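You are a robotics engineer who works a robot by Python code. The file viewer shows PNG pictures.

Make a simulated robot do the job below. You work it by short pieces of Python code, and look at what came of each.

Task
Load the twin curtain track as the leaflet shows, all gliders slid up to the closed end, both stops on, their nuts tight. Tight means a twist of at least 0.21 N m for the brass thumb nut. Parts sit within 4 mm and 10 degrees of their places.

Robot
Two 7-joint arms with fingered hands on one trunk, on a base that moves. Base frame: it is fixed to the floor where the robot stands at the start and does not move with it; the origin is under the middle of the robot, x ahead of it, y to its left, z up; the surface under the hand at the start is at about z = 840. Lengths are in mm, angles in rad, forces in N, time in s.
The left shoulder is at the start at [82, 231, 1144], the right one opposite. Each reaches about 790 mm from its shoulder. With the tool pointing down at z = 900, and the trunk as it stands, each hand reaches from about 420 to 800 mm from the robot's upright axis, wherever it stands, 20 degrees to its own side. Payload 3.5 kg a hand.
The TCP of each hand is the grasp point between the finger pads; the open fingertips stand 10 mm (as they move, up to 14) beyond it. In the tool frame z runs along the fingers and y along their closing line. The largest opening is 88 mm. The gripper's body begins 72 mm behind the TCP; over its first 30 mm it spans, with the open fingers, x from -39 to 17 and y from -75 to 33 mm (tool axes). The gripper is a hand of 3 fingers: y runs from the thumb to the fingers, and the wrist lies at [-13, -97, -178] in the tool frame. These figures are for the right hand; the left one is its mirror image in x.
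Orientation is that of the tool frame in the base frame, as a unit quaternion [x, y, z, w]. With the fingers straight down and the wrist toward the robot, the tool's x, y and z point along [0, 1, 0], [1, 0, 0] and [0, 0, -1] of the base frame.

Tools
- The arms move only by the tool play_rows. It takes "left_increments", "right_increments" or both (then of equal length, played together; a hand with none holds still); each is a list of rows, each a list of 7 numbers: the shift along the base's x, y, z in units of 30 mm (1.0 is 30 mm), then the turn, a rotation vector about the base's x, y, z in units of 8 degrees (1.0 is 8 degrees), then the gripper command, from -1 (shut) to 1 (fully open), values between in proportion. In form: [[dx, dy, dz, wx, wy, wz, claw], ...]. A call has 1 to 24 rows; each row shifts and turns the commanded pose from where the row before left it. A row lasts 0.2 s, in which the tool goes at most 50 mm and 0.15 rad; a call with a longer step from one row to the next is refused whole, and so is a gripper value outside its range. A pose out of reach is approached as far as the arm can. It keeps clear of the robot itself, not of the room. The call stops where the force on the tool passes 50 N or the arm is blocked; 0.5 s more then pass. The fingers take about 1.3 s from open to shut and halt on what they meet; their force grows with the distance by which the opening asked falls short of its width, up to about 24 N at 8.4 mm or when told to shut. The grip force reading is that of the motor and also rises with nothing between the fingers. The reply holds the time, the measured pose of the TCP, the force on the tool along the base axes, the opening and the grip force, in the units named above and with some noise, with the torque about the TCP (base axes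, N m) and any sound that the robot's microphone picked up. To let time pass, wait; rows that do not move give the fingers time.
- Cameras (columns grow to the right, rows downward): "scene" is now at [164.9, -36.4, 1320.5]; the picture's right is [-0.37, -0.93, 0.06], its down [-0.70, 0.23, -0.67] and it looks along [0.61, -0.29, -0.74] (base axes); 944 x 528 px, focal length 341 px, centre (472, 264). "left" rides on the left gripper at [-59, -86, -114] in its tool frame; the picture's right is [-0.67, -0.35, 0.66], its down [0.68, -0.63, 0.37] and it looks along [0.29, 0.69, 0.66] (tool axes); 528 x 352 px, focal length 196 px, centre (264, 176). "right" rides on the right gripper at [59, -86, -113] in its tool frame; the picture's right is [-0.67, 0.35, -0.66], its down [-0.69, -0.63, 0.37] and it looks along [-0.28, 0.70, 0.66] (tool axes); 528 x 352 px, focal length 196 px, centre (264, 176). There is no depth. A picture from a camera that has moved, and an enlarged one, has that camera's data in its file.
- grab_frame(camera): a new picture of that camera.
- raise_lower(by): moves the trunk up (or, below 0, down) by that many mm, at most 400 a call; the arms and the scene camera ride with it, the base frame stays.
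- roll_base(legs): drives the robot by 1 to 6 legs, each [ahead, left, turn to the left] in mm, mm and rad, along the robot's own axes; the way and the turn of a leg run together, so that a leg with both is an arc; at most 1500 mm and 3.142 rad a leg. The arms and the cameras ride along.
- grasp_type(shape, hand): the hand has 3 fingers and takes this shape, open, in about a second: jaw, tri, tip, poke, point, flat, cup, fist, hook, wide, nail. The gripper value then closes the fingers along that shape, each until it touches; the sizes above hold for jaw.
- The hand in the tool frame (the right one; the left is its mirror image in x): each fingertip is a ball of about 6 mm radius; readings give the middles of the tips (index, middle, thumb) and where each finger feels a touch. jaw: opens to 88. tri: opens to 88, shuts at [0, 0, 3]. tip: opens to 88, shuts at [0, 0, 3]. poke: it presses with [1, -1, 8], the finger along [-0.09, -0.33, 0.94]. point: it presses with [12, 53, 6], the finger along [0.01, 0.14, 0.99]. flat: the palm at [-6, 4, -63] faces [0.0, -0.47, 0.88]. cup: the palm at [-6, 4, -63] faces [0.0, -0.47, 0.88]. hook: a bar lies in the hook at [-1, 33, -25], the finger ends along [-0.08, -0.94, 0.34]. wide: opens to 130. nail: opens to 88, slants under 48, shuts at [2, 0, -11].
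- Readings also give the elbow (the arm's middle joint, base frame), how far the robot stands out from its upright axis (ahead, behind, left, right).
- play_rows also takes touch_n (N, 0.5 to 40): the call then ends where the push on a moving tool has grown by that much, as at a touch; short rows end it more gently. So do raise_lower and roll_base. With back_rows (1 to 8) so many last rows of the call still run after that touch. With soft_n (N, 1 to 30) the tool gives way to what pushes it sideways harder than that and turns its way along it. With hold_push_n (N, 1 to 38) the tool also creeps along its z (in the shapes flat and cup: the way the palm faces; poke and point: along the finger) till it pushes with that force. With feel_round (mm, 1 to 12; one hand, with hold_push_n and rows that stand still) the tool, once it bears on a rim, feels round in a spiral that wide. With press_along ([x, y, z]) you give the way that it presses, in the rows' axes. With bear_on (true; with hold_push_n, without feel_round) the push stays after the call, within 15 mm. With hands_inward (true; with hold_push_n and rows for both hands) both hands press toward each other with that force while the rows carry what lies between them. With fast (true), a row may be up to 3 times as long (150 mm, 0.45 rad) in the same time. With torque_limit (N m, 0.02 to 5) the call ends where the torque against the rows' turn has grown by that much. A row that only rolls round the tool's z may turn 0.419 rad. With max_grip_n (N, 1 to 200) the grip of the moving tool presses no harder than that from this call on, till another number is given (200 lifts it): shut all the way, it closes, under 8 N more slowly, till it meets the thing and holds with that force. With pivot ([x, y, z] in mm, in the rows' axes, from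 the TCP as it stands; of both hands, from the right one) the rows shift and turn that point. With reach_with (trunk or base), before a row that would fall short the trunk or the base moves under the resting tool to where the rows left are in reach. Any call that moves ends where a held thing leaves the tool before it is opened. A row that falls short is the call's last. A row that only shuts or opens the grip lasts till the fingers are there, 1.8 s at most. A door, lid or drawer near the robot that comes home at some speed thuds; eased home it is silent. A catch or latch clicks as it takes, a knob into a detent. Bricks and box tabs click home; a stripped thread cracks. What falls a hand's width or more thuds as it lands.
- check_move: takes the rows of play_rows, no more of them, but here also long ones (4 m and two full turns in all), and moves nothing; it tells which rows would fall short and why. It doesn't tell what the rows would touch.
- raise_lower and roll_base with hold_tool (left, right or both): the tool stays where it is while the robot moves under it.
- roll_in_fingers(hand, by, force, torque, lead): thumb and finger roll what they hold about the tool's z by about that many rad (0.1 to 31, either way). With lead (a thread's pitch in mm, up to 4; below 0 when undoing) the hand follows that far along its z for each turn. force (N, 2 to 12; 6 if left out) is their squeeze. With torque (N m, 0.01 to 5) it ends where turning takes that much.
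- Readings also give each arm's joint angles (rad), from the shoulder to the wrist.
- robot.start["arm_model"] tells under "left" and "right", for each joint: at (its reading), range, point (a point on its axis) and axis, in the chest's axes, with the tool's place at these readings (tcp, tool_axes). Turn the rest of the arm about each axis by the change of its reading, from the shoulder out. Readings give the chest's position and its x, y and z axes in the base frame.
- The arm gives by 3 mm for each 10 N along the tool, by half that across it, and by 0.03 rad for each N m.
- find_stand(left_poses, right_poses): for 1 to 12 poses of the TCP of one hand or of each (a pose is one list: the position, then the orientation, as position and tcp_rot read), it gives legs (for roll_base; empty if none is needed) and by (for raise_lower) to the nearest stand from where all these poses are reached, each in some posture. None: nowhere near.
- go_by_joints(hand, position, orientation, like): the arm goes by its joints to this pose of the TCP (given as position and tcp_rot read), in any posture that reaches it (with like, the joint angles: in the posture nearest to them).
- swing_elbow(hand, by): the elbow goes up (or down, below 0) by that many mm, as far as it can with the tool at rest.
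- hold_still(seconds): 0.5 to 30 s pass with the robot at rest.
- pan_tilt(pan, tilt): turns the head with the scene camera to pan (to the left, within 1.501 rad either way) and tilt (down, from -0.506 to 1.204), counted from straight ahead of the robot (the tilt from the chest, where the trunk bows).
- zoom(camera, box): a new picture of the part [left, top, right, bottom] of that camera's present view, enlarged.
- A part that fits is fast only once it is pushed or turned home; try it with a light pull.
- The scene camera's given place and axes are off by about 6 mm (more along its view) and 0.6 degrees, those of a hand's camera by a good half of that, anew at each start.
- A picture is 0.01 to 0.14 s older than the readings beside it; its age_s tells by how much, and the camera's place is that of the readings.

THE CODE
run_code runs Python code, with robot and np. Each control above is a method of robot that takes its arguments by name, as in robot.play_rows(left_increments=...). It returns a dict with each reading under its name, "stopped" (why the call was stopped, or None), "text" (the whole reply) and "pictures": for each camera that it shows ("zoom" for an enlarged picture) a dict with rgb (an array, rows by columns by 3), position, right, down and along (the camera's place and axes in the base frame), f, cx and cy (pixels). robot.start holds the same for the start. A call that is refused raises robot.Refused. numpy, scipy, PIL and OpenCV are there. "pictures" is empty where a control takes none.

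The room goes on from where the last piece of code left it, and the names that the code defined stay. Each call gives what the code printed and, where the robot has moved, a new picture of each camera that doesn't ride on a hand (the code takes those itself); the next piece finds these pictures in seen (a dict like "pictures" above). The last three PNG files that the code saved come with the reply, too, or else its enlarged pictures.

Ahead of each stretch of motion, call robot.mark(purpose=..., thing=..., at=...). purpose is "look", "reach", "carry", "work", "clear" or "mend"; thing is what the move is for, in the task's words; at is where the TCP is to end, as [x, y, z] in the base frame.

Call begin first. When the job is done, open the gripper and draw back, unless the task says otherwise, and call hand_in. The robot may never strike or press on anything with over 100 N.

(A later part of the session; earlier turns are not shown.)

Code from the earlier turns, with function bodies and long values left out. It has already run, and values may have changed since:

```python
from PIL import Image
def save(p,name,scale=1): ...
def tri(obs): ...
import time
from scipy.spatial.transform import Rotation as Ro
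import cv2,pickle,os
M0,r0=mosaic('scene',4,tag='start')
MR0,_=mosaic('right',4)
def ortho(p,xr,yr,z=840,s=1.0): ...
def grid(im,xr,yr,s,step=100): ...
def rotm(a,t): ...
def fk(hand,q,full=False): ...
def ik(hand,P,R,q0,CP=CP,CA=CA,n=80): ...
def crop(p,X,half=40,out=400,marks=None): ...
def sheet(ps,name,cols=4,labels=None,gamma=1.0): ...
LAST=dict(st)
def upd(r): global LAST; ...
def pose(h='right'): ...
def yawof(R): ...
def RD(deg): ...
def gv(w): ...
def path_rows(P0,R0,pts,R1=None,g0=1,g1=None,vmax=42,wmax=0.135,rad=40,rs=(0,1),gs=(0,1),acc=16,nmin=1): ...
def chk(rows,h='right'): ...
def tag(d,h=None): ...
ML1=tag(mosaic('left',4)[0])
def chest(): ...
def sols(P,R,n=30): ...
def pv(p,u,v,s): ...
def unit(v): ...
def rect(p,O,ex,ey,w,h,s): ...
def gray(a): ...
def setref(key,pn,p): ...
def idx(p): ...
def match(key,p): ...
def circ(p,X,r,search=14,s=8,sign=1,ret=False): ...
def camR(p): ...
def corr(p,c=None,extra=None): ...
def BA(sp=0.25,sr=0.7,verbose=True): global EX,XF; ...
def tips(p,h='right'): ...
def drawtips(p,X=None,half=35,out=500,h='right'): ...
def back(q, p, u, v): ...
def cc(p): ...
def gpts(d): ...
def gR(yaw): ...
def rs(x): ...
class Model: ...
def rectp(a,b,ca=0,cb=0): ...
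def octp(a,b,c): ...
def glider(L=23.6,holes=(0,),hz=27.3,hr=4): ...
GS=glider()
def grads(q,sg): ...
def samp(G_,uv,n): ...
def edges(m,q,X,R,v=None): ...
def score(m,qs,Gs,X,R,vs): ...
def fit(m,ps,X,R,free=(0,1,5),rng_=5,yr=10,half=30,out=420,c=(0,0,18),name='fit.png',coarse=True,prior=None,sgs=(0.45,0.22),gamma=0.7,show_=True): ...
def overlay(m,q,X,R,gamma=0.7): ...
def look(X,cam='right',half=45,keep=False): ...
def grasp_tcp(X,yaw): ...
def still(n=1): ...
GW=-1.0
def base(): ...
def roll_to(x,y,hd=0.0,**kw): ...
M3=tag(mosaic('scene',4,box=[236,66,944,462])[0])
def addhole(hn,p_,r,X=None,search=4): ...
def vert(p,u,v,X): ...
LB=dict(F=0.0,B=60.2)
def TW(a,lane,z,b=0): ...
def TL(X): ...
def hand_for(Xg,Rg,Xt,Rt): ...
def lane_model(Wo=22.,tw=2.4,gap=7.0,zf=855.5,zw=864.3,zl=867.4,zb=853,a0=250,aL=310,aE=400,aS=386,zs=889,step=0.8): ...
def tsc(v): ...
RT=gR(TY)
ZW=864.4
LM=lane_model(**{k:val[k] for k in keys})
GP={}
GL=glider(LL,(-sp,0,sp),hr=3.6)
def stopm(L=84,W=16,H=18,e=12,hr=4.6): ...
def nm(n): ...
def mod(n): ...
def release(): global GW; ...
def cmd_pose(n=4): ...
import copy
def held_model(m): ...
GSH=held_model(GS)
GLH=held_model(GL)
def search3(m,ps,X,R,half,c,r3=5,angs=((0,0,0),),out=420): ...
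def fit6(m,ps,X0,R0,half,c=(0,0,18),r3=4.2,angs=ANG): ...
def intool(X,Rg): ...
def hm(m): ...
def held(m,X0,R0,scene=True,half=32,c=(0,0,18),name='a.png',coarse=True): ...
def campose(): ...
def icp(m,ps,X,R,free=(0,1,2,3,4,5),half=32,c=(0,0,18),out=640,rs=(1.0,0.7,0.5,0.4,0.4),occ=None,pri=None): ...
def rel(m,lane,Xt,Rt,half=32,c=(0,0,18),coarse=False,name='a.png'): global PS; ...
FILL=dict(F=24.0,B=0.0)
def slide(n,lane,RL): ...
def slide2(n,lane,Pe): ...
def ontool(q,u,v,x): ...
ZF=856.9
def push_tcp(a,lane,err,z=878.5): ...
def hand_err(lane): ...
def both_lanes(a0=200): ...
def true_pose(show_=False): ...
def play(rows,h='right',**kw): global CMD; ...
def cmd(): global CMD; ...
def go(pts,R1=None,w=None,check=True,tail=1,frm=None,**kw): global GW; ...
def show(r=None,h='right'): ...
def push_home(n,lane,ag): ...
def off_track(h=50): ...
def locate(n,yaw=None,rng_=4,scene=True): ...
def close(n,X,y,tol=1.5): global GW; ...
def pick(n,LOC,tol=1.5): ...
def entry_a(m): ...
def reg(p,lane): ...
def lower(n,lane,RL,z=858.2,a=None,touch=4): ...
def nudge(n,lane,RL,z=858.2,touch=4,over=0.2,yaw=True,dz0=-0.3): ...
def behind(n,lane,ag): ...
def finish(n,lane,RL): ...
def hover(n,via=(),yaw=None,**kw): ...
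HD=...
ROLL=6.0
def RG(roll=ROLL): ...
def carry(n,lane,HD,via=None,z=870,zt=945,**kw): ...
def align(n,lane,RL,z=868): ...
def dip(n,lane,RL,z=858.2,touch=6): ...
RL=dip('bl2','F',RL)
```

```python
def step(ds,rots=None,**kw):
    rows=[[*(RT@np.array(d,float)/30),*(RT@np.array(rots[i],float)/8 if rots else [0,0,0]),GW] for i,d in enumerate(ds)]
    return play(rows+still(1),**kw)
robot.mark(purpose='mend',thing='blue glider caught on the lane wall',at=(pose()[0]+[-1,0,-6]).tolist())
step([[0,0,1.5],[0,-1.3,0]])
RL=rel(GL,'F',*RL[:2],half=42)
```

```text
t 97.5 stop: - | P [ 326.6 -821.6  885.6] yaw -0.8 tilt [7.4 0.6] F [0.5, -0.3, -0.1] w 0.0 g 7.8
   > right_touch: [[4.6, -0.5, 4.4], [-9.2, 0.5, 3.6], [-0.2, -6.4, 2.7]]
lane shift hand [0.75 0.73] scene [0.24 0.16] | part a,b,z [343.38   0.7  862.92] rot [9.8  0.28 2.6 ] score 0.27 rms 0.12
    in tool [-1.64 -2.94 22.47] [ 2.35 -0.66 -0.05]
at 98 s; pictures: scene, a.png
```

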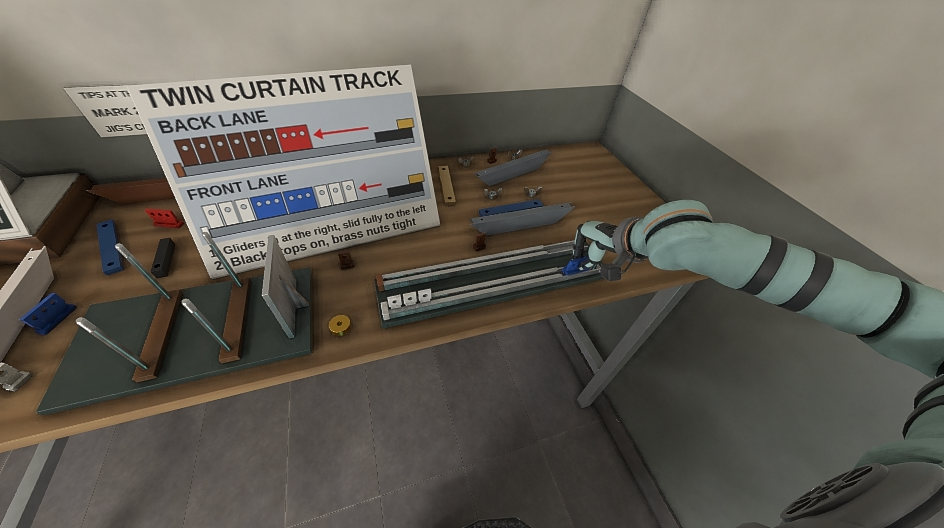

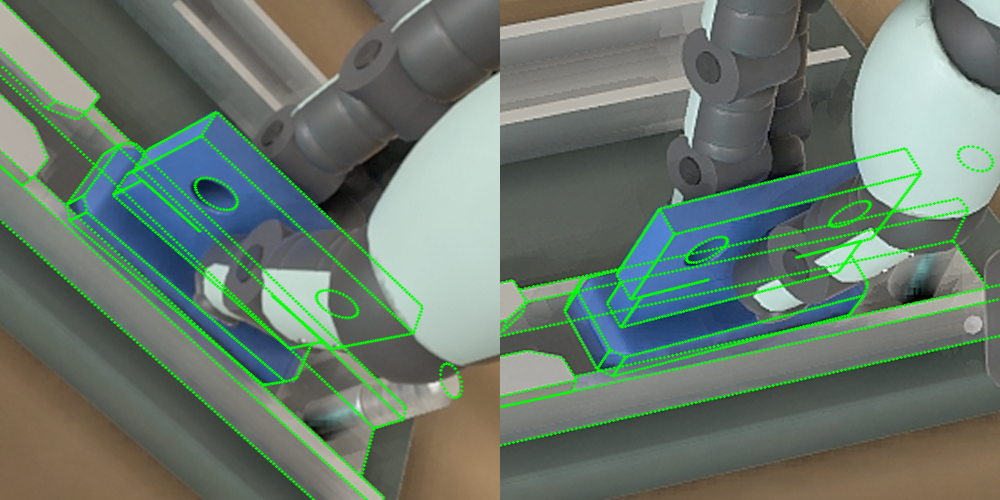

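```python
def rows_about(Xt,moves):
    """moves: (shift of the part, turn in degrees), both in the track's axes, about the point Xt of the tool"""
    P,R=pose();rows=[]
    for d,rv in moves:
        Rc=Ro.from_rotvec(RT@np.radians(np.array(rv,float)));R2=Rc.as_matrix()@R
        rows.append([*((RT@np.array(d,float)+(R-R2)@Xt)/30),*(Rc.as_rotvec(degrees=True)/8),GW]);R=R2
    return rows
play(rows_about(RL[0],[([0,0,1.0],[0,0,0]),([0,-1.1,0],[0,0,-2.6]),([0,-0.1,0],[0,0,0]),([0,0,-1.8],[-2,0,0]),([0,0,-2.0],[-2,0,0]),([0,0,-1.8],[0,0,0])])+still(1),touch_n=4)
RL=rel(GL,'F',*RL[:2],half=42)
```

```text
t 99.3 stop: - | P [ 325.2 -820.9  880.2] yaw -3.2 tilt [3.7 0.6] F [1.3, -0.4, 1.3] w 0.0 g 7.4
   > right_touch: [[5.1, -0.3, 3.9], [-8.8, 0.6, 4.0], [-0.4, -6.6, 3.7]]
lane shift hand [0.26 0.33] scene [0.23 0.12] | part a,b,z [342.53  -6.51 857.3 ] rot [-4.09  0.85  0.58] score 0.24 rms 0.13
    in tool [-1.44 -7.14 22.48] [-7.72  0.04  0.23]
at 99 s; pictures: scene, a.png
```

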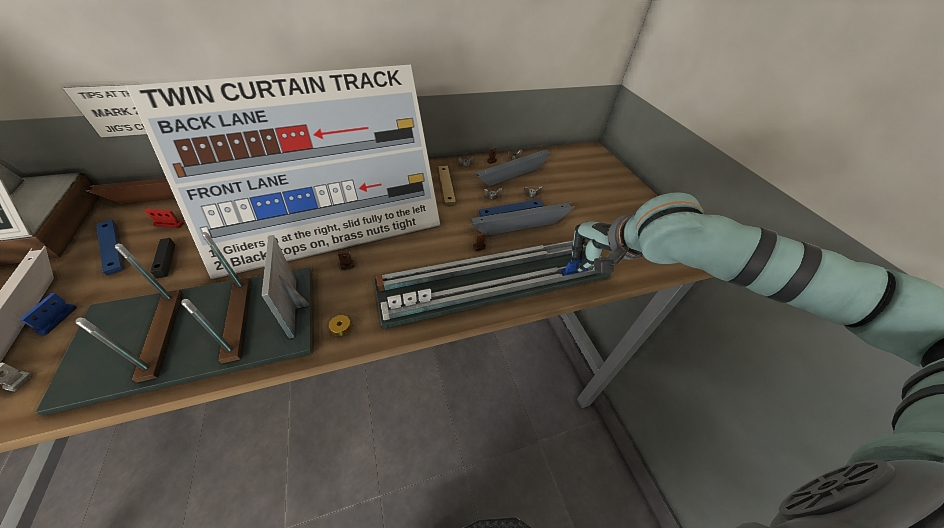

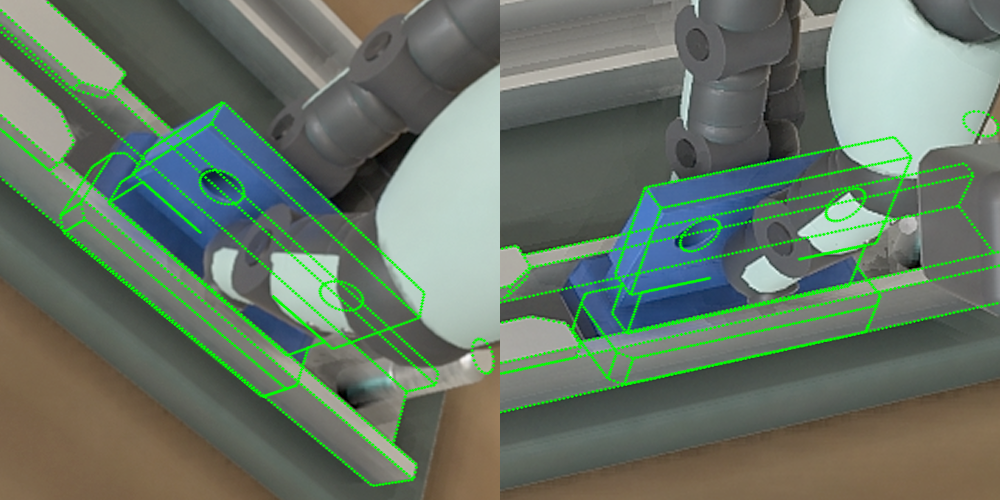

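```python
def upper(m):
    h=copy.copy(m);k=(m.P[:,2]>6.2)&~((m.P[:,2]<6.4)&(np.abs(m.P[:,1])>7.9));h.P=m.P[k];h.T=m.T[k];return h
GSU=upper(GSH);GLU=upper(GLH)
def rel(m,lane,Xt,Rt,half=32,c=(0,0,18),coarse=False,name='a.png'):
    global PS
    P,R=pose();X0=P+R@Xt;R0=R@Rt;Xc=X0+R0@np.array(c);ps=[];ds=[]
    for cam in ('right','scene'):
        pl=look(TW(335,lane,862),cam,half=55);q,d,o=reg(pl,lane);ds.append(d[:2])
        pg=look(Xc,cam,half=half+4) if cam=='right' else dict(pl);pg['position']=pg['position']-RT@d;ps.append(pg)
    mm=hm(m)
    if X0[2]<862.5 and (m is GS or m is GL): mm=GSU if m is GS else GLU
    PS=ps;X,Rg,sc,ov=fit6(mm,ps,X0,R0,half,c,r3=3.6,angs=[(a,0,b) for a in(-6,0,6) for b in ((-10,-5,0,5,10) if coarse else (-4,0,4))])
    X,Rg,rms,ov=icp(mm,ps,X,Rg,half=half,c=c,occ=(LM,TW(0,lane,0),RT))
    sheet(ov,name,2)
    L=TL(X)-[0,LB[lane],0];rv=np.degrees(Ro.from_matrix(RT.T@Rg).as_rotvec())
    print('lane shift hand',ds[0],'scene',ds[1],'| part a,b,z',L,'rot',rv,'score %.2f rms %.2f'%(sc,rms))
    Xt,Rt=intool(X,Rg);return Xt,Rt,L,rv
P,R=pose();RL=rel(GL,'F',R.T@(TW(343,'F',857.5)-P),R.T@RG(3),half=42)
```

```text
lane shift hand [0.27 0.34] scene [0.23 0.12] | part a,b,z [342.23  -6.24 857.85] rot [-2.83  0.88  0.7 ] score 0.24 rms 0.11
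    in tool [-1.13 -6.84 21.95] [-6.46  0.07  0.36]
at 99 s; pictures: a.png
```

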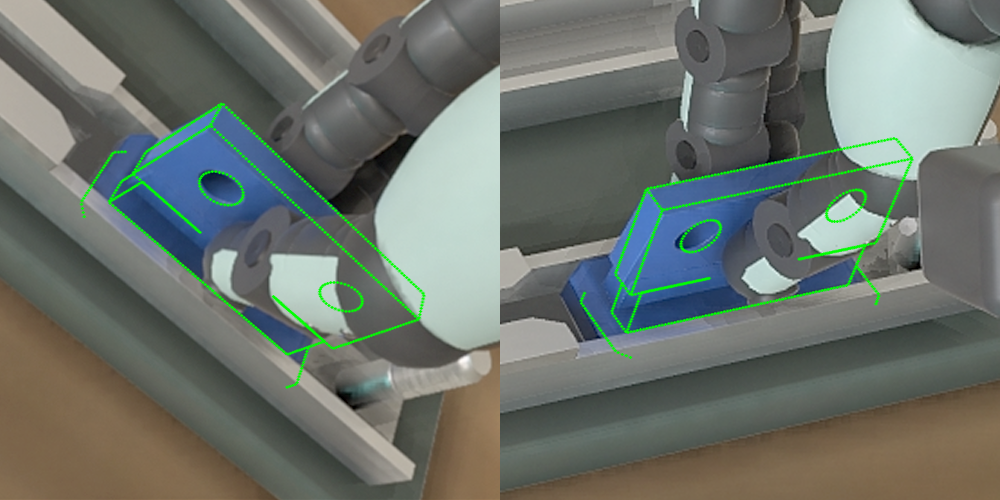

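```python
def upper(m):
    h=copy.copy(m);k=(m.P[:,2]>15.5)|((m.P[:,2]>6.2)&(np.abs(m.T[:,0])<0.9));h.P=m.P[k];h.T=m.T[k];return h
GSU=upper(GSH);GLU=upper(GLH)
P,R=pose();RL=rel(GL,'F',R.T@(TW(343,'F',857.5)-P),R.T@RG(6),half=42)
```

```text
lane shift hand [0.25 0.34] scene [0.24 0.12] | part a,b,z [342.38  -2.92 856.64] rot [ 3.74  1.74 -3.09] score 0.22 rms 0.13
    in tool [-1.31 -3.6  23.36] [ 0.15  0.8  -3.41]
at 99 s; pictures: a.png
```

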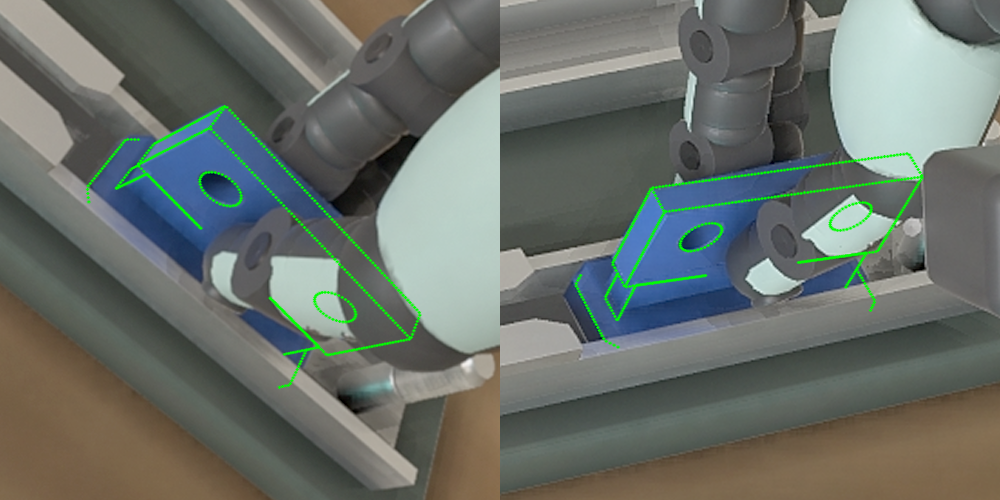

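```python
def inlane(m,lane,a0,ps=None,half=42):
    ps=ps or PS;mm=GSU if m is GS else GLU;qs=[crop(p,TW(a0,lane,875),half,560) for p in ps];Gs=[grads(q,0.35*560/2/half) for q in qs];res=[]
    for roll in range(-12,15,2):
        R=RG(roll);vs=[mm.vis(R.T@(q['position']-TW(a0,lane,858))) for q in qs]
        for z in np.arange(856.5,864,0.6):
            for b in (-0.6,0,0.6):
                for a in a0+np.arange(-2.1,2.2,0.7): res.append((score(mm,qs,Gs,TW(a,lane,z,b),R,vs)/len(qs),a,b,z,roll))
    res.sort(reverse=True);sc,a,b,z,roll=res[0];X,R,rms,ov=icp(mm,ps,TW(a,lane,z,b),RG(roll),half=half,occ=(LM,TW(0,lane,0),RT),rs=(0.5,0.4,0.4))
    L=TL(X)-[0,LB[lane],0];rv=np.degrees(Ro.from_matrix(RT.T@R).as_rotvec());print('in lane',np.array(res[0]),'->',L,rv,'rms %.2f'%rms);sheet(ov,'a.png',2)
    return (*intool(X,R),L,rv)
t=time.time();RL=inlane(GL,'F',342.5);print(time.time()-t)
```

```text
in lane [  0.18 343.2   -0.6  857.1    6.  ] -> [342.48  -0.95 857.94] [6.48 0.85 0.53] rms 0.13
    in tool [-1.4  -1.56 22.18] [2.85 0.01 0.26]
4.191792726516724
at 99 s; pictures: a.png
```

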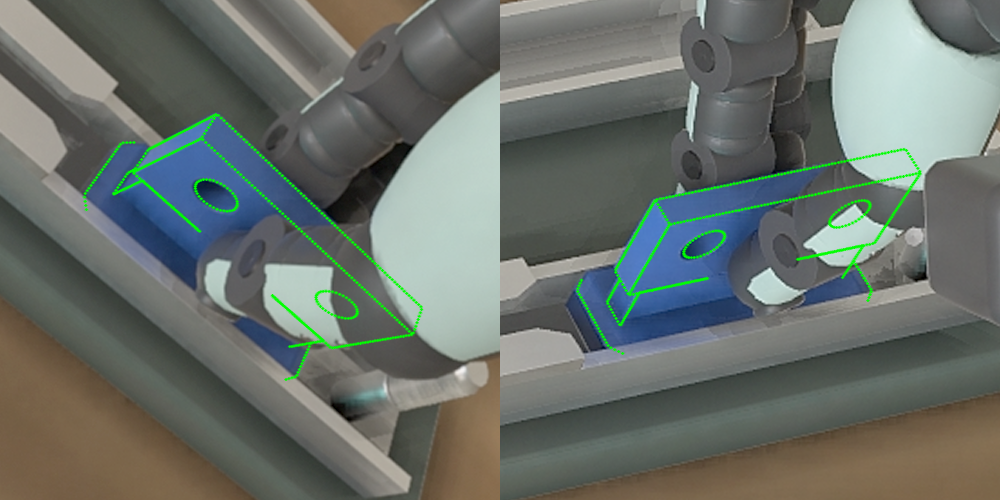

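```python
def slide_in(n,lane,RL,dist=None):
    Xt,Rt,L,rv=RL;P=cmd();db=-L[1]+np.radians(rv[0])*19;dz=ZF+0.35-L[2];a0=L[0]
    robot.mark(purpose='work',thing='slide the '+nm(n)+' to the closed end',at=(P+RT@[FILL[lane]+26-a0,db,dz]).tolist())
    d1=-(a0-26-310)-18
    r=go([P+RT@[-1,db*0.85,dz],P+RT@[d1,db*0.85,dz]],None,acc=3,vmax=5,rad=1.5,touch_n=5,tail=0)
    return P+RT@[FILL[lane]+26-a0,db*0.85,dz+0.2],r
PE,r=slide_in('bl2','F',RL)
P,R=pose();sheet([crop(look(P-[0,-8,10],c_,half=40),P-[0,-8,10],40,500) for c_ in('right','scene')],'a.png',2)
```

```text
t 101.2 stop: - | P [ 330.2 -797.7  880.3] yaw -3.2 tilt [3.7 0.6] F [-0.7, 0.0, -0.5] w 0.0 g 7.5
   > right_touch: [[5.3, 0.0, 4.5], [-8.6, -0.3, 3.6], [0.7, -5.7, 2.3]]
   err [ 0.37 -0.87  0.44] rows 7 elbow [-19.1, -968.0, 1060.8]
at 101 s; pictures: scene, a.png
```

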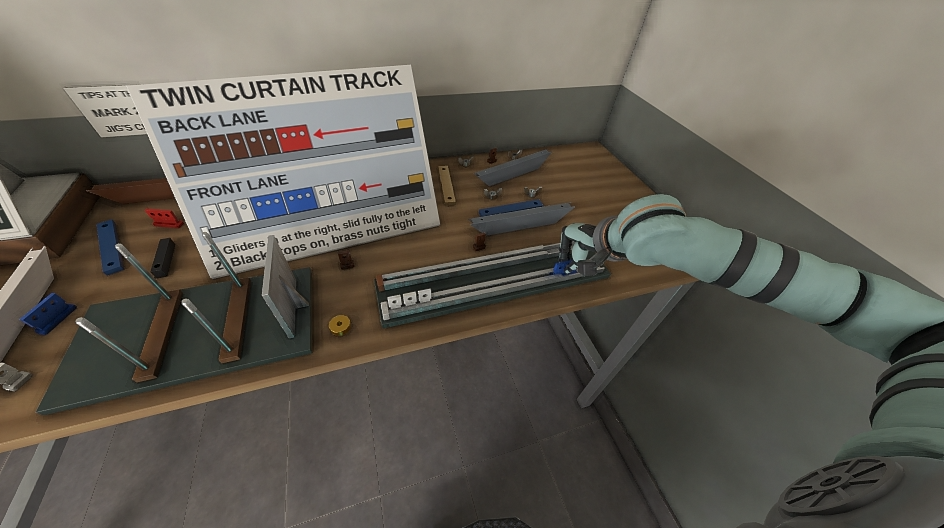

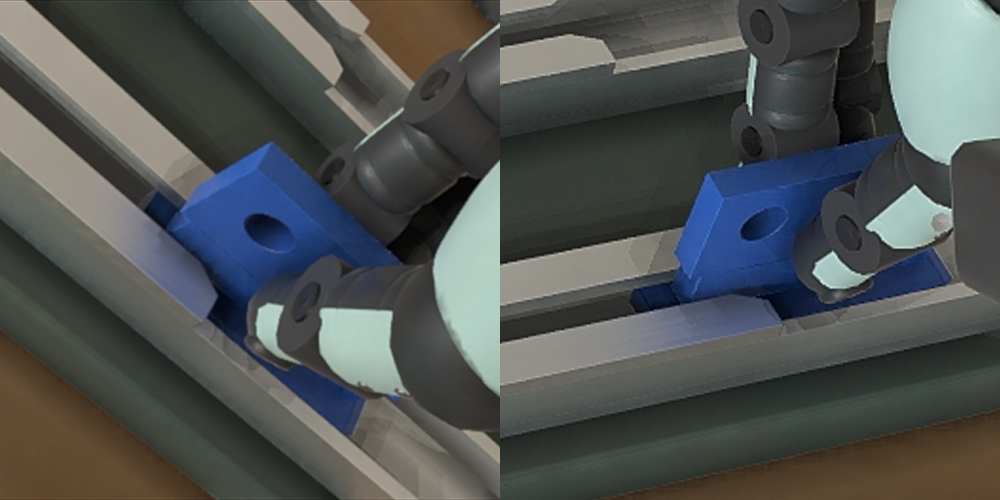

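```python
def slide_rest(n,lane,PE):
    P=cmd();r=go([P+RT@[-16,0,0.2]],None,acc=5,vmax=5,touch_n=4,tail=0)
    if r['stopped']: return False
    r=go([PE+RT@[6,0,0]],None,acc=8,vmax=24,tail=0)
    if r['stopped']: return False
    r=go([PE+RT@[-7,0,0]],None,acc=3,vmax=3,touch_n=3,tail=0)
    P,R=pose();print('end vs expected',RT.T@(P-PE));FILL[lane]+=52
    X=TW(FILL[lane]-45,lane,875);save(crop(look(X,half=55),X,52,500),'a.png');return True
slide_rest('bl2','F',PE)
```

```text
t 102.7 stop: - | P [ 330.8 -780.3  880.4] yaw -3.2 tilt [3.4 0.7] F [-0.2, 0.4, -1.4] w 0.0 g 7.3
   > right_touch: [[4.4, -0.2, 3.6], [-10.3, 0.0, 2.8], [0.1, -6.5, 2.9]]
   err [0.01 0.56 0.34] rows 5 elbow [-11.6, -960.4, 1051.7]
t 105.7 stop: - | P [ 341.5 -583.1  880.3] yaw -3.2 tilt [3.6 0.5] F [-0.4, 0.0, -1.0] w 0.0 g 7.7
   > right_touch: [[5.2, 0.2, 3.9], [-10.3, 0.6, 2.8], [-0.6, -4.4, 2.7]]
   err [-1.21  0.12  0.24] rows 12 elbow [124.0, -847.3, 971.2]
t 107.4 stop: stopped in row 6 (right hand): the force on the tool changed by as much as was asked; the  | P [ 342.6 -575.   881.3] yaw -3.2 tilt [3.4 0.7] F [0.5, -1.3, -2.1] w 0.0 g 7.5
   > right_touch: [[4.9, 0.0, 4.2], [-10.1, -0.1, 3.0], [-0.2, -5.8, 2.4]]
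   err [-0.89 -4.75  1.24] rows 6 elbow [131.3, -839.2, 967.5]
end vs expected [-2.2  -0.6   1.24]
at 107 s; pictures: scene, a.png
```

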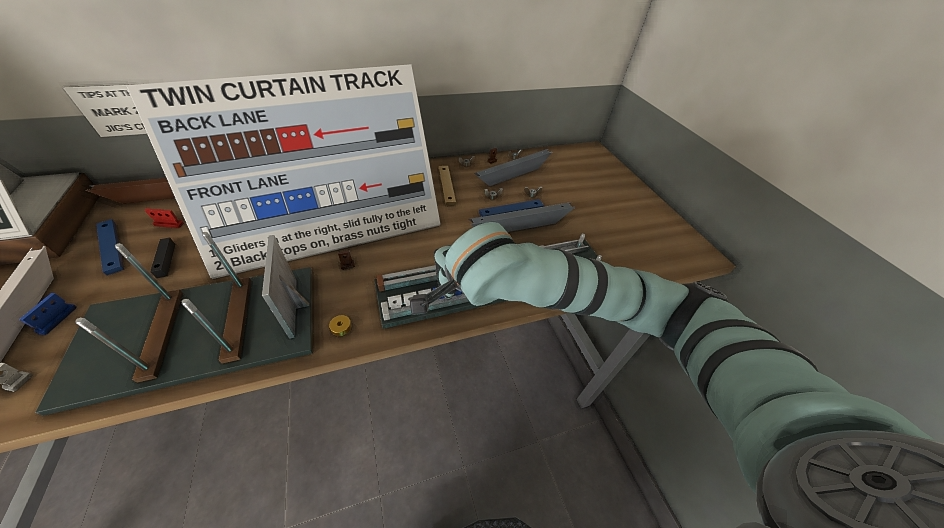

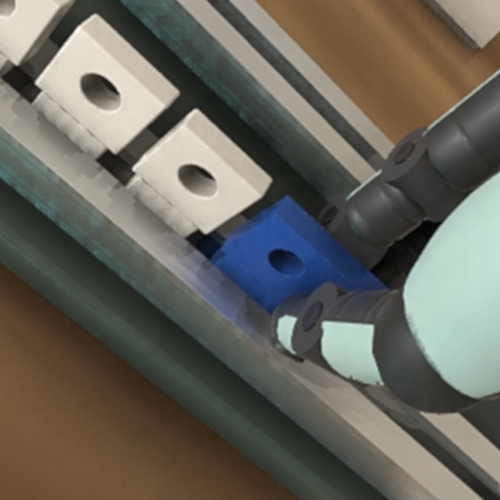

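```python
robot.mark(purpose='clear',thing='blue glider',at=(pose()[0]+[0,0,45]).tolist())
release()
T=grasp_tcp(*GP['b4']);P=cmd()
LOC=hover('b4',via=[P+[0,0,52],np.r_[T[:2]-6,932]],rad=25,rs=(0.25,0.95),vmax=32,acc=10)
if LOC[2]>0.2: HD=pick('b4',LOC)
```

```text
t 108.8 stop: - | P [ 344.9 -574.8  880.8] yaw -3.3 tilt [3.6 0.5] F [-0.1, -0.5, -0.5] w 17.2 g 0.0
   > right_mean force: [-0.12, -0.61, -0.35]
t 111.5 stop: - | P [ 484.7 -429.5  896.1] yaw -0.9 tilt [0. 0.] F [-0.3, -0.4, 0.3] w 17.0 g 0.0
   err [ 0.92 -0.99 -0.9 ] rows 12 elbow [218.7, -670.9, 1022.2]
b4 hand  [ 484.99 -430.42  838.63] from cmd [ 484.3  -429.84  838.84] -1.1 0.25 0.10 moved [ 1.64 -0.11]
b4 scene [ 483.64 -430.65  841.  ] 0.0 0.33
t 112.9 stop: - | P [ 484.1 -428.6  864.1] yaw -0.9 tilt [0.1 0.1] F [-0.2, -0.3, 0.3] w 17.0 g 0.0
   err [-0.65 -0.09 -0.9 ] rows 5 elbow [214.4, -663.8, 1010.4]
off in tool axes [-0.89  0.56  1.98] score 0.23
t 114.2 stop: - | P [ 484.1 -428.5  864.1] yaw -0.9 tilt [0.1 0.1] F [-0.7, 0.3, -0.5] w 3.5 g 8.1
   > right_mean force: [-0.07, 0.07, 0.29]
   > right_touch: [[5.1, 0.9, 2.6], [-10.4, 1.1, 3.4], [-0.9, -4.3, 2.5]]
[[5.3, 5.4, 3.5], [-8.9, 6.6, 3.0], [0.0, -8.4, 2.3]]
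held, score 0.21
    in tool [-1.96  0.06 25.84] [1.31 0.04 2.33]
at 114 s; pictures: scene, a.png
```

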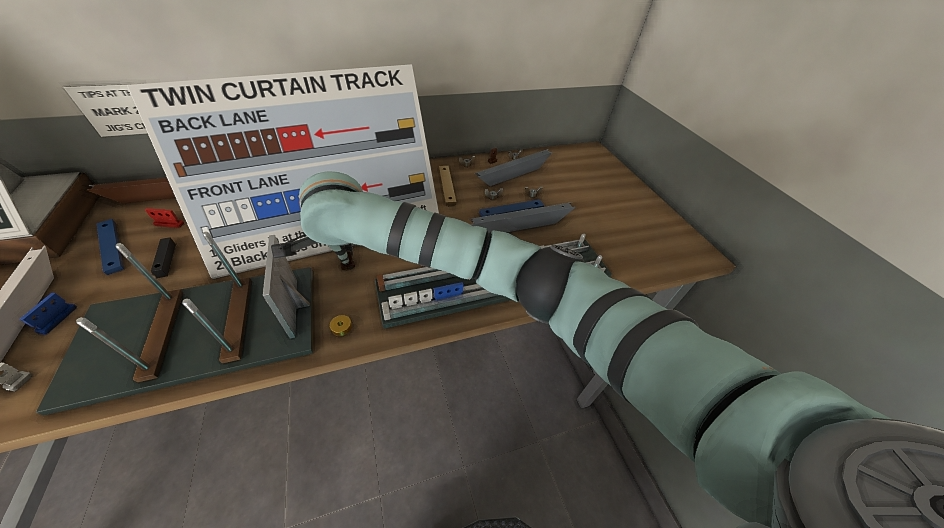

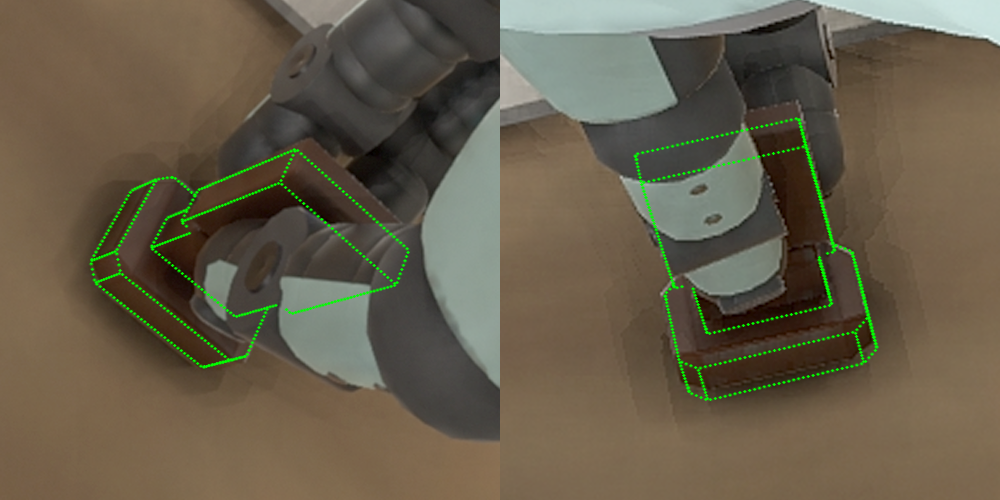

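```python
def carry(n,lane,HD,via=None,z=868.5,zt=940,roll=1.5,**kw):
    m=mod(n);Xt,Rt=HD;Th,Rh=hand_for(TW(entry_a(m),lane,z,0),RG(roll),Xt,Rt);P=cmd()
    robot.mark(purpose='carry',thing=nm(n)+' to the '+('front' if lane=='F' else 'back')+' lane',at=(Th-[0,0,z-ZF]).tolist())
    if via is None: via=[np.r_[P[:2],zt]]
    a=dict(rad=35,rs=(0.15,0.85),tail=2,vmax=42,acc=12);a.update(kw)
    go(list(via)+[np.r_[Th[:2],zt],Th],Rh,**a)
    return rel(m,lane,Xt,Rt,half=32 if m is GS else 42,coarse=True)
HD=(np.array([-2.3,-1.5,23.3]),np.diag([-1,1,-1.])@Ro.from_rotvec(np.radians([-2,0,1])).as_matrix())
RL=carry('b4','B',HD)
```

```text
t 118.3 stop: - | P [ 386.2 -813.5  892.1] yaw -4.3 tilt [ 3.5 -0.2] F [-0.4, 0.2, 0.2] w 2.6 g 7.3
   > right_mean force: [0.13, 0.0, 0.09]
   > right_touch: [[4.1, 1.2, 2.9], [-8.6, 2.2, 2.6], [0.2, -3.2, 1.9]]
   err [-0.77 -1.58  0.25] rows 16 elbow [20.1, -943.0, 1016.4]
lane shift hand [1.09 0.43] scene [ 0.27 -0.11] | part a,b,z [330.07  -1.91 869.1 ] rot [0.86 1.99 2.6 ] score 0.26 rms 0.11
    in tool [ 0.23 -2.74 22.88] [-2.64  2.05  3.39]
at 118 s; pictures: scene, a.png
```

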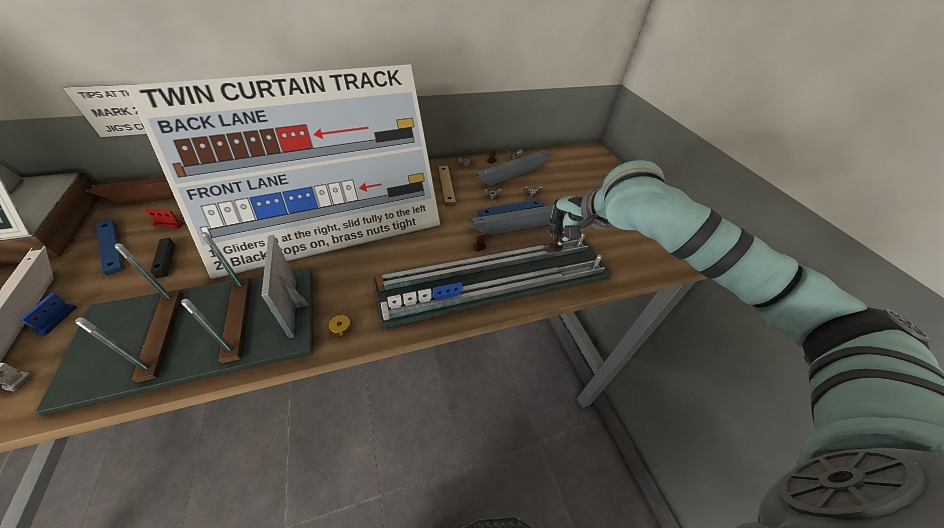

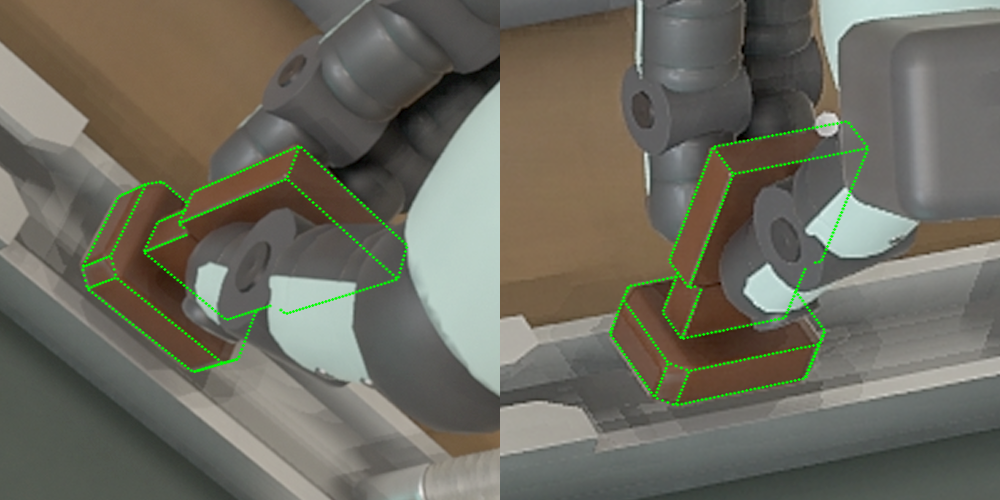

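```python
def put_in(n,lane,RL,zend=858.0,its=4):
    m=mod(n);hl=9.8 if m is GS else 23.8;half=32 if m is GS else 42
    for it in range(its):
        Xt,Rt,L,rv=RL;miss=abs(L[1])+abs(np.radians(rv[2]))*hl
        low=L[2]-8*abs(np.radians(rv[0]))-hl*abs(np.radians(rv[1]))
        cor=np.zeros(3)
        if abs(np.radians(rv[2]))*hl>0.25: cor[2]=-rv[2]
        if abs(rv[1])>(4 if m is GS else 1.2): cor[1]=-rv[1]
        if abs(rv[0])>5: cor[0]=-rv[0]*0.8
        da=entry_a(m)-L[0];da=da if abs(da)>3.5 else 0
        if miss<(0.9 if L[2]<867.3 else 0.4) and not cor[:2].any() and abs(cor[2])<2.6:
            k=int(np.ceil((L[2]-zend)/3.2));mv=[([da,-L[1],0],cor)] if miss>0.2 else []
            r=play(rows_about(Xt,mv+[([0,0,(zend-L[2])/k],[0,0,0])]*k)+still(1),touch_n=2.5)
            if not r['stopped']:
                P,R=pose();X0=P+R@Xt;ps=[]
                for cam in ('right','scene'):
                    pl=look(TW(335,lane,862),cam,half=55);q,d,o=reg(pl,lane)
                    pg=look(X0+[0,0,18],cam,half=half+4) if cam=='right' else dict(pl);pg['position']=pg['position']-RT@d;ps.append(pg)
                RL=inlane(m,lane,L[0]+da,ps,half)
                return RL,(RL[2][2]<860.5 and abs(RL[2][1])<1.6)
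            RL=rel(m,lane,Xt,Rt,half=half);return RL,False
        dz=(ZW+1.3+(L[2]-low if not cor[:2].any() else 0.3))-L[2]
        if dz>0: mv=[([0,0,dz],[0,0,0]),([da,-L[1],0],cor)]
        else:
            k=max(1,int(np.ceil(np.abs(cor).max()/4)));mv=[([da/k,-L[1]/k,dz/(k+1)],cor/k)]*k+[([0,0,dz/(k+1)],[0,0,0])]
        play(rows_about(Xt,mv)+still(1),touch_n=2.5)
        RL=rel(m,lane,Xt,Rt,half=half)
    return RL,False
RL,ok=put_in('b4','B',RL);print(ok)
```

```text
t 119.2 stop: - | P [ 388.  -812.   888.4] yaw -7.1 tilt [ 3.4 -0.5] F [0.0, -0.2, -0.4] w 2.6 g 8.2
   > right_touch: [[4.4, 1.4, 3.1], [-9.3, 2.1, 3.6], [0.1, -4.5, 2.2]]
lane shift hand [ 1.14 -0.98] scene [ 0.32 -0.14] | part a,b,z [330.18   0.41 865.99] rot [0.62 2.06 0.1 ] score 0.25 rms 0.11
    in tool [-1.45 -1.98 22.34] [-2.86  2.31  3.73]
t 120.5 stop: - | P [ 388.6 -811.3  882.1] yaw -7.1 tilt [ 3.4 -0.4] F [-0.2, 0.7, 0.1] w 2.7 g 7.9
   > right_touch: [[4.3, 2.5, 2.9], [-9.1, 2.0, 2.2], [-0.2, -3.7, 1.6]]
in lane [  0.16 329.48   0.   859.5    2.  ] -> [327.32  -2.36 861.91] [1.33 0.89 0.98] rms 0.10
    in tool [ 0.4  -5.29 19.91] [-2.1   1.02  4.55]
False
at 121 s; pictures: scene, a.png
```

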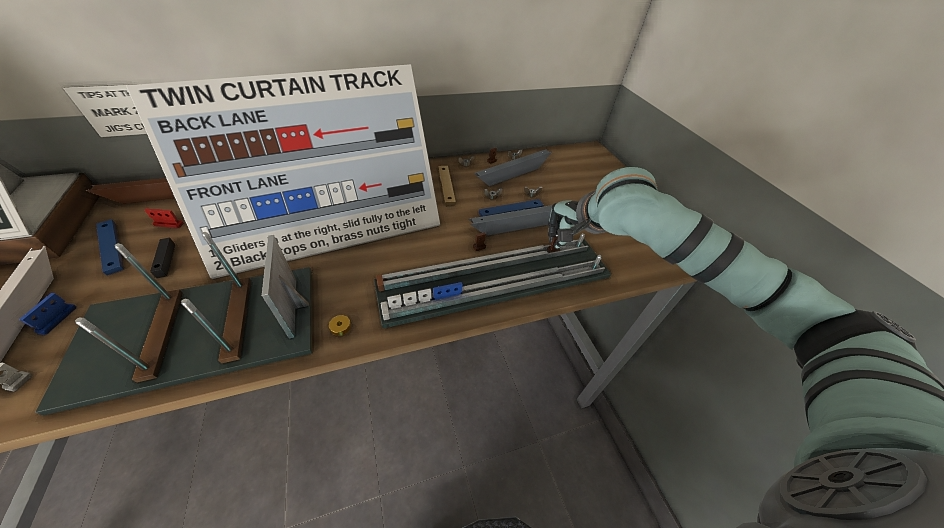

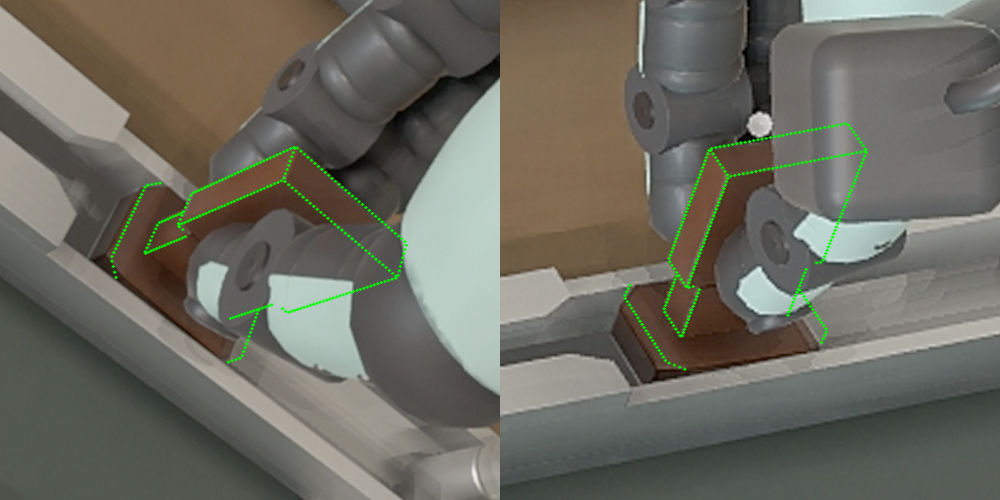

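```python
def inlane(m,lane,a0,ps=None,half=42):
    ps=ps or PS;mm=GSU if m is GS else GLU;qs=[crop(p,TW(a0,lane,875),half,560) for p in ps];Gs=[grads(q,0.35*560/2/half) for q in qs];res=[]
    for roll in range(-12,15,2):
        R=RG(roll);vs=[mm.vis(R.T@(q['position']-TW(a0,lane,858))) for q in qs]
        for z in np.arange(856.5,866,0.6):
            for b in (-0.6,0,0.6):
                for a in a0+np.arange(-2.1,2.2,0.7): res.append((score(mm,qs,Gs,TW(a,lane,z,b),R,vs)/len(qs),a,b,z,roll))
    res.sort(reverse=True);sc,a,b,z,roll=res[0];X,R,rms,ov=icp(mm,ps,TW(a,lane,z,b),RG(roll),free=(0,2,3,4,5),half=half,occ=(LM,TW(0,lane,0),RT),rs=(0.5,0.4,0.4))
    L=TL(X)-[0,LB[lane],0];rv=np.degrees(Ro.from_matrix(RT.T@R).as_rotvec());print('in lane',np.array(res[0]),'->',L,rv,'rms %.2f'%rms);sheet(ov,'a.png',2)
    return (*intool(X,R),L,rv)
RL=(RL[0],RL[1],np.array([329.8,0,859.3]),RL[3])
finish('b4','B',RL)
```

```text
t 121.7 stop: - | P [ 388.6 -811.3  882.1] yaw -7.1 tilt [ 3.4 -0.4] F [-0.5, 0.4, -0.4] w 15.7 g 0.1
   > right_mean force: [-0.05, -0.15, -0.16]
t 123.0 stop: - | P [ 372.6 -836.2  881.7] yaw -3.5 tilt [0.4 4.9] F [-0.1, 0.8, 0.4] w 16.1 g 0.0
   err [1.15 0.36 0.63] rows 5 elbow [3.0, -951.0, 1025.7]
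stands at [330.43   1.15 856.9 ] 0.33
t 125.2 stop: - | P [ 373.5 -801.   881.5] yaw -3.5 tilt [0.3 4.8] F [0.6, 0.8, 0.3] w 16.1 g 0.0
   err [-0.07  0.32  0.43] rows 9 elbow [15.3, -946.5, 1019.8]
t 129.0 stop: - | P [ 391.6 -520.2  881.4] yaw -3.4 tilt [0.4 4.8] F [0.3, 0.0, 0.0] w 16.1 g 0.1
   err [1.12 0.63 0.33] rows 15 elbow [165.4, -784.9, 969.2]
t 130.8 stop: stopped in row 5 (right hand): the force on the tool changed by as much as was asked; the  | P [ 391.6 -512.2  880.7] yaw -3.7 tilt [0.2 5. ] F [-0.2, -3.0, 0.2] w 17.0 g 0.2
   > right_touch: [[9.3, 16.0, 2.6], -, -]
   err [ 0.46 -2.35 -0.37] rows 5 elbow [168.2, -781.2, 969.2]
ball at [ 24.28  61.11 878.09] expected 27.9
at 131 s; pictures: scene, b.png, a.png
```

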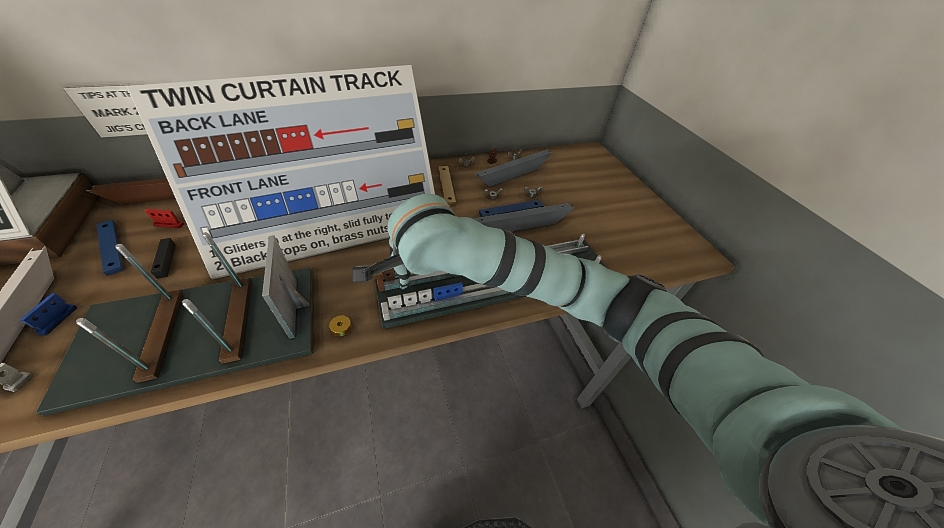

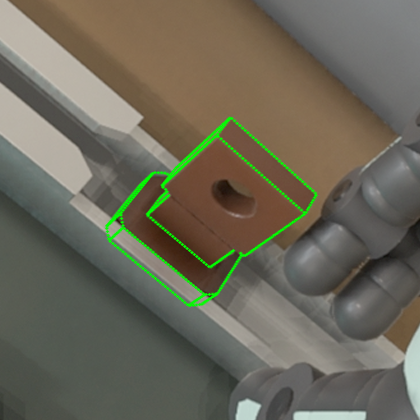

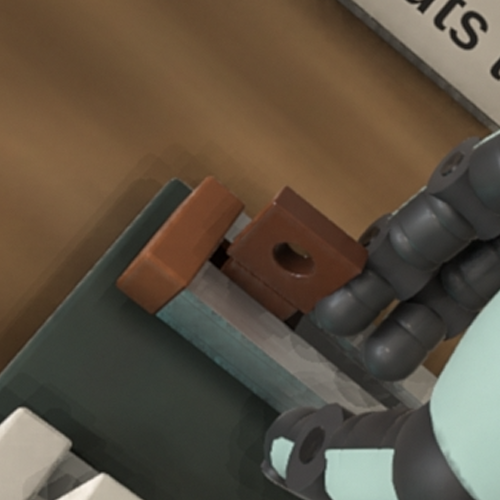

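```python
P,R=pose()
qa_=crop(look(P+R@[0,5,-28],half=62),P+R@[0,5,-28],60,800)
qb_=crop(cc(M0),np.array(M0['st']['right_position'])+[0,0,35],85,800)
sheet([qa_,qb_],'a.png',2,gamma=0.7)
QC=[crop(cc(p_),[485,-700,865],45,600) for p_ in (M0,M3,MR0)];sheet(QC,'b.png',3,gamma=0.7)
```

```text
at 131 s; pictures: a.png, b.png
```

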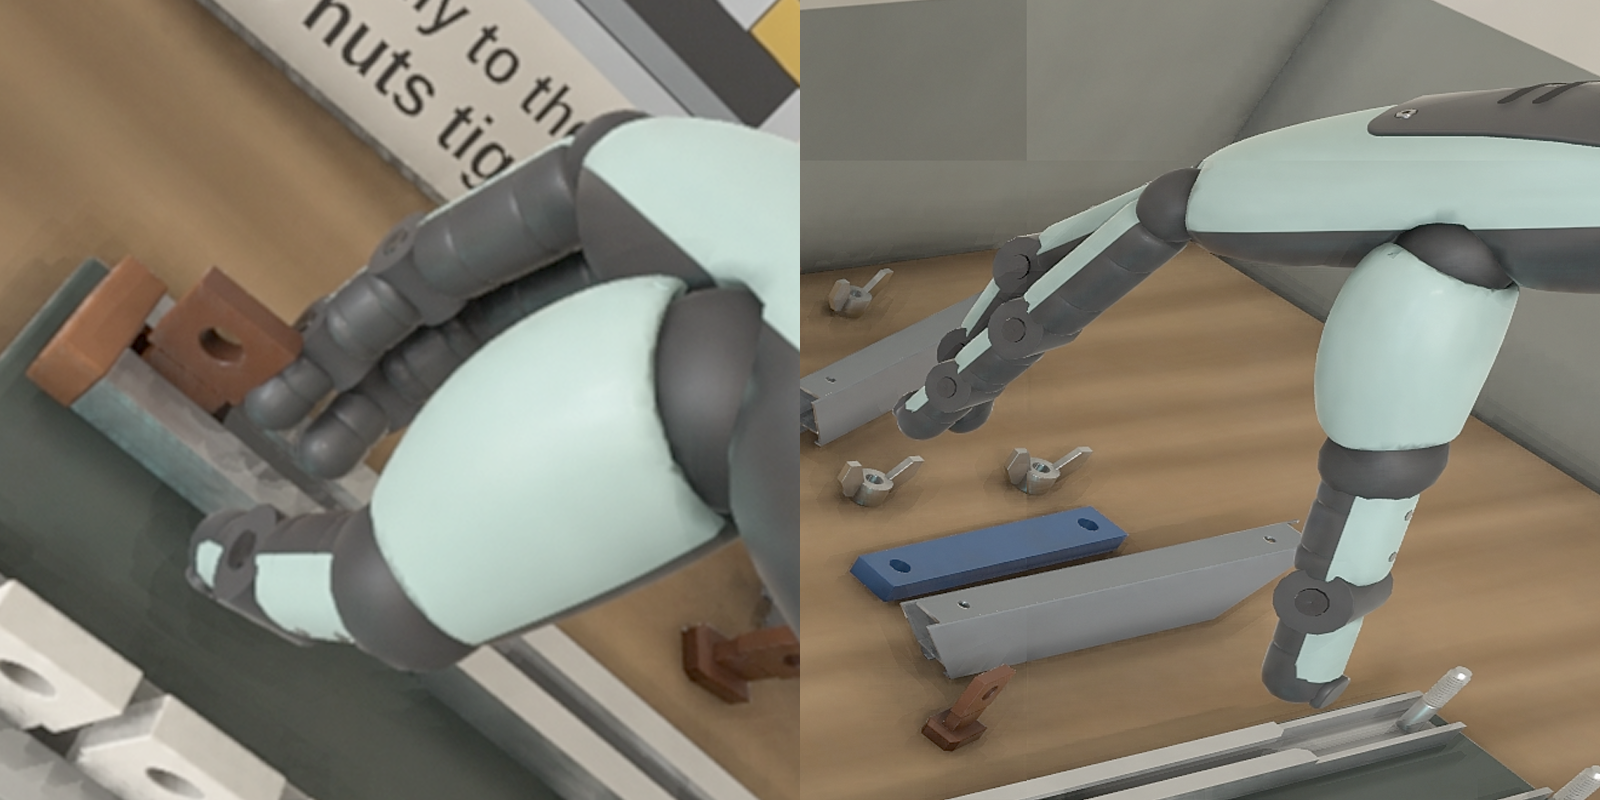

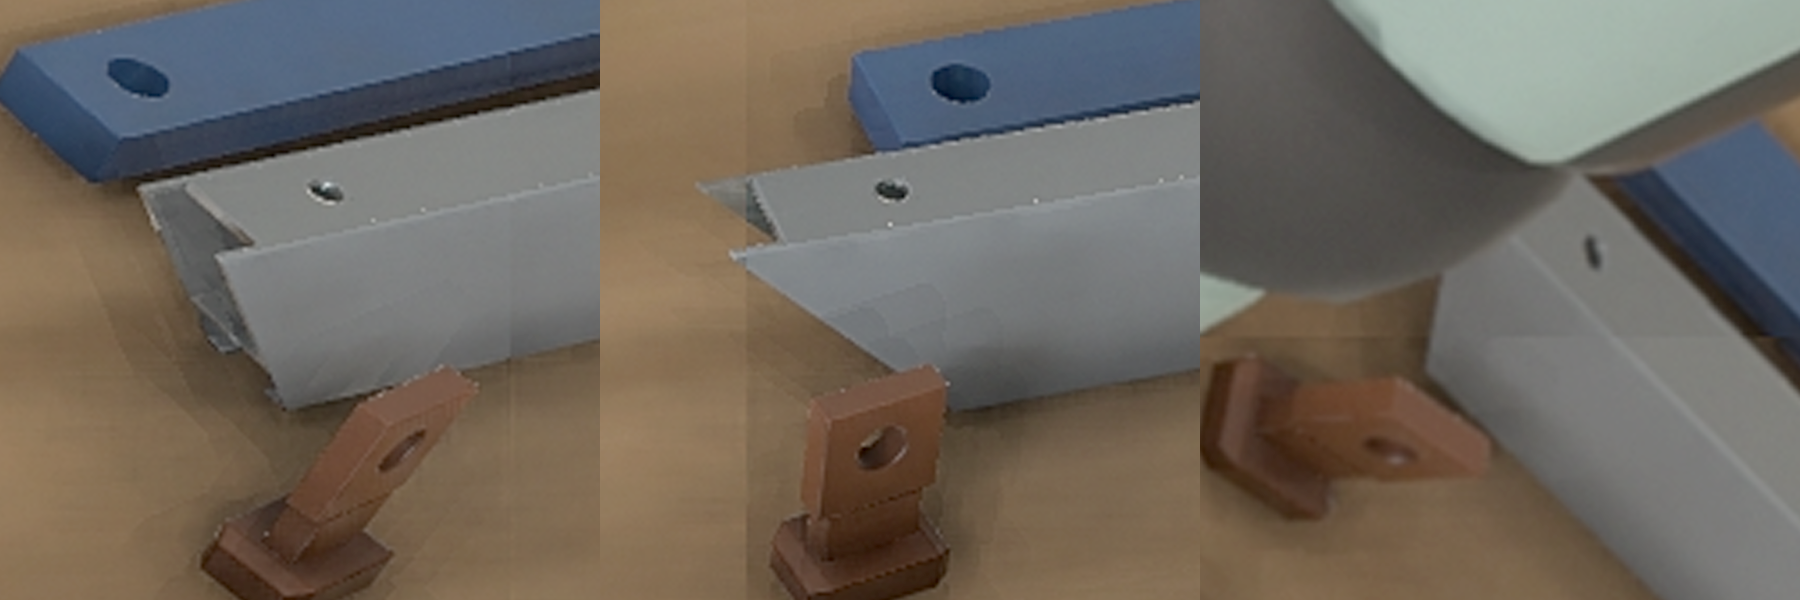

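```python
K,R,_=campose();P=K
for n_,(u,v),x in [('DIP',(310,322),11),('PIP',(396,242),12),('MCP',(605,150),8),('thumbIP',(240,547),8),('thumbMP',(390,590),2)]: print(n_,ontool(qa_,u,v,x))
print('grey near corner',tri([(QC[0],217,257),(QC[1],131,254)]),'far',tri([(QC[0],137,186),(QC[1],95,184)]),'hole',tri([(QC[0],325,192),(QC[1],291,190)]))
# left-hand channels: orthophotos at the height of their tops
xr,yr=(330,700),(-30,330)
a=grid(ortho(cc(M0),xr,yr,880.8,2.4),xr,yr,2.4,50);b=grid(ortho(cc(ML1),xr,yr,880.8,2.4),xr,yr,2.4,50)
for n_,(X,y) in GP.items():
    for im in (a,b):
        pts_=[X+gR(y)@[s*10,0,0] for s in(-1,1)];cv2.line(im,*[(int((yr[1]-p_[1])*2.4),int((xr[1]-p_[0])*2.4)) for p_ in pts_],(255,0,0),3)
Image.fromarray(np.hstack([a,b])).save('a.png')
```

```text
DIP [11.   21.82 -9.06]
PIP [ 12.    31.6  -26.55]
MCP [  8.    32.14 -63.24]
thumbIP [  8.   -25.14 -16.68]
thumbMP [  2.   -32.23 -41.27]
grey near corner (array([ 484.85, -671.59,  881.21]), array([0.03, 0.03])) far (array([ 501.1 , -672.11,  881.26]), array([0.06, 0.06])) hole (array([ 491.2 , -699.46,  881.39]), array([0.08, 0.08]))
at 131 s; pictures: a.png
```

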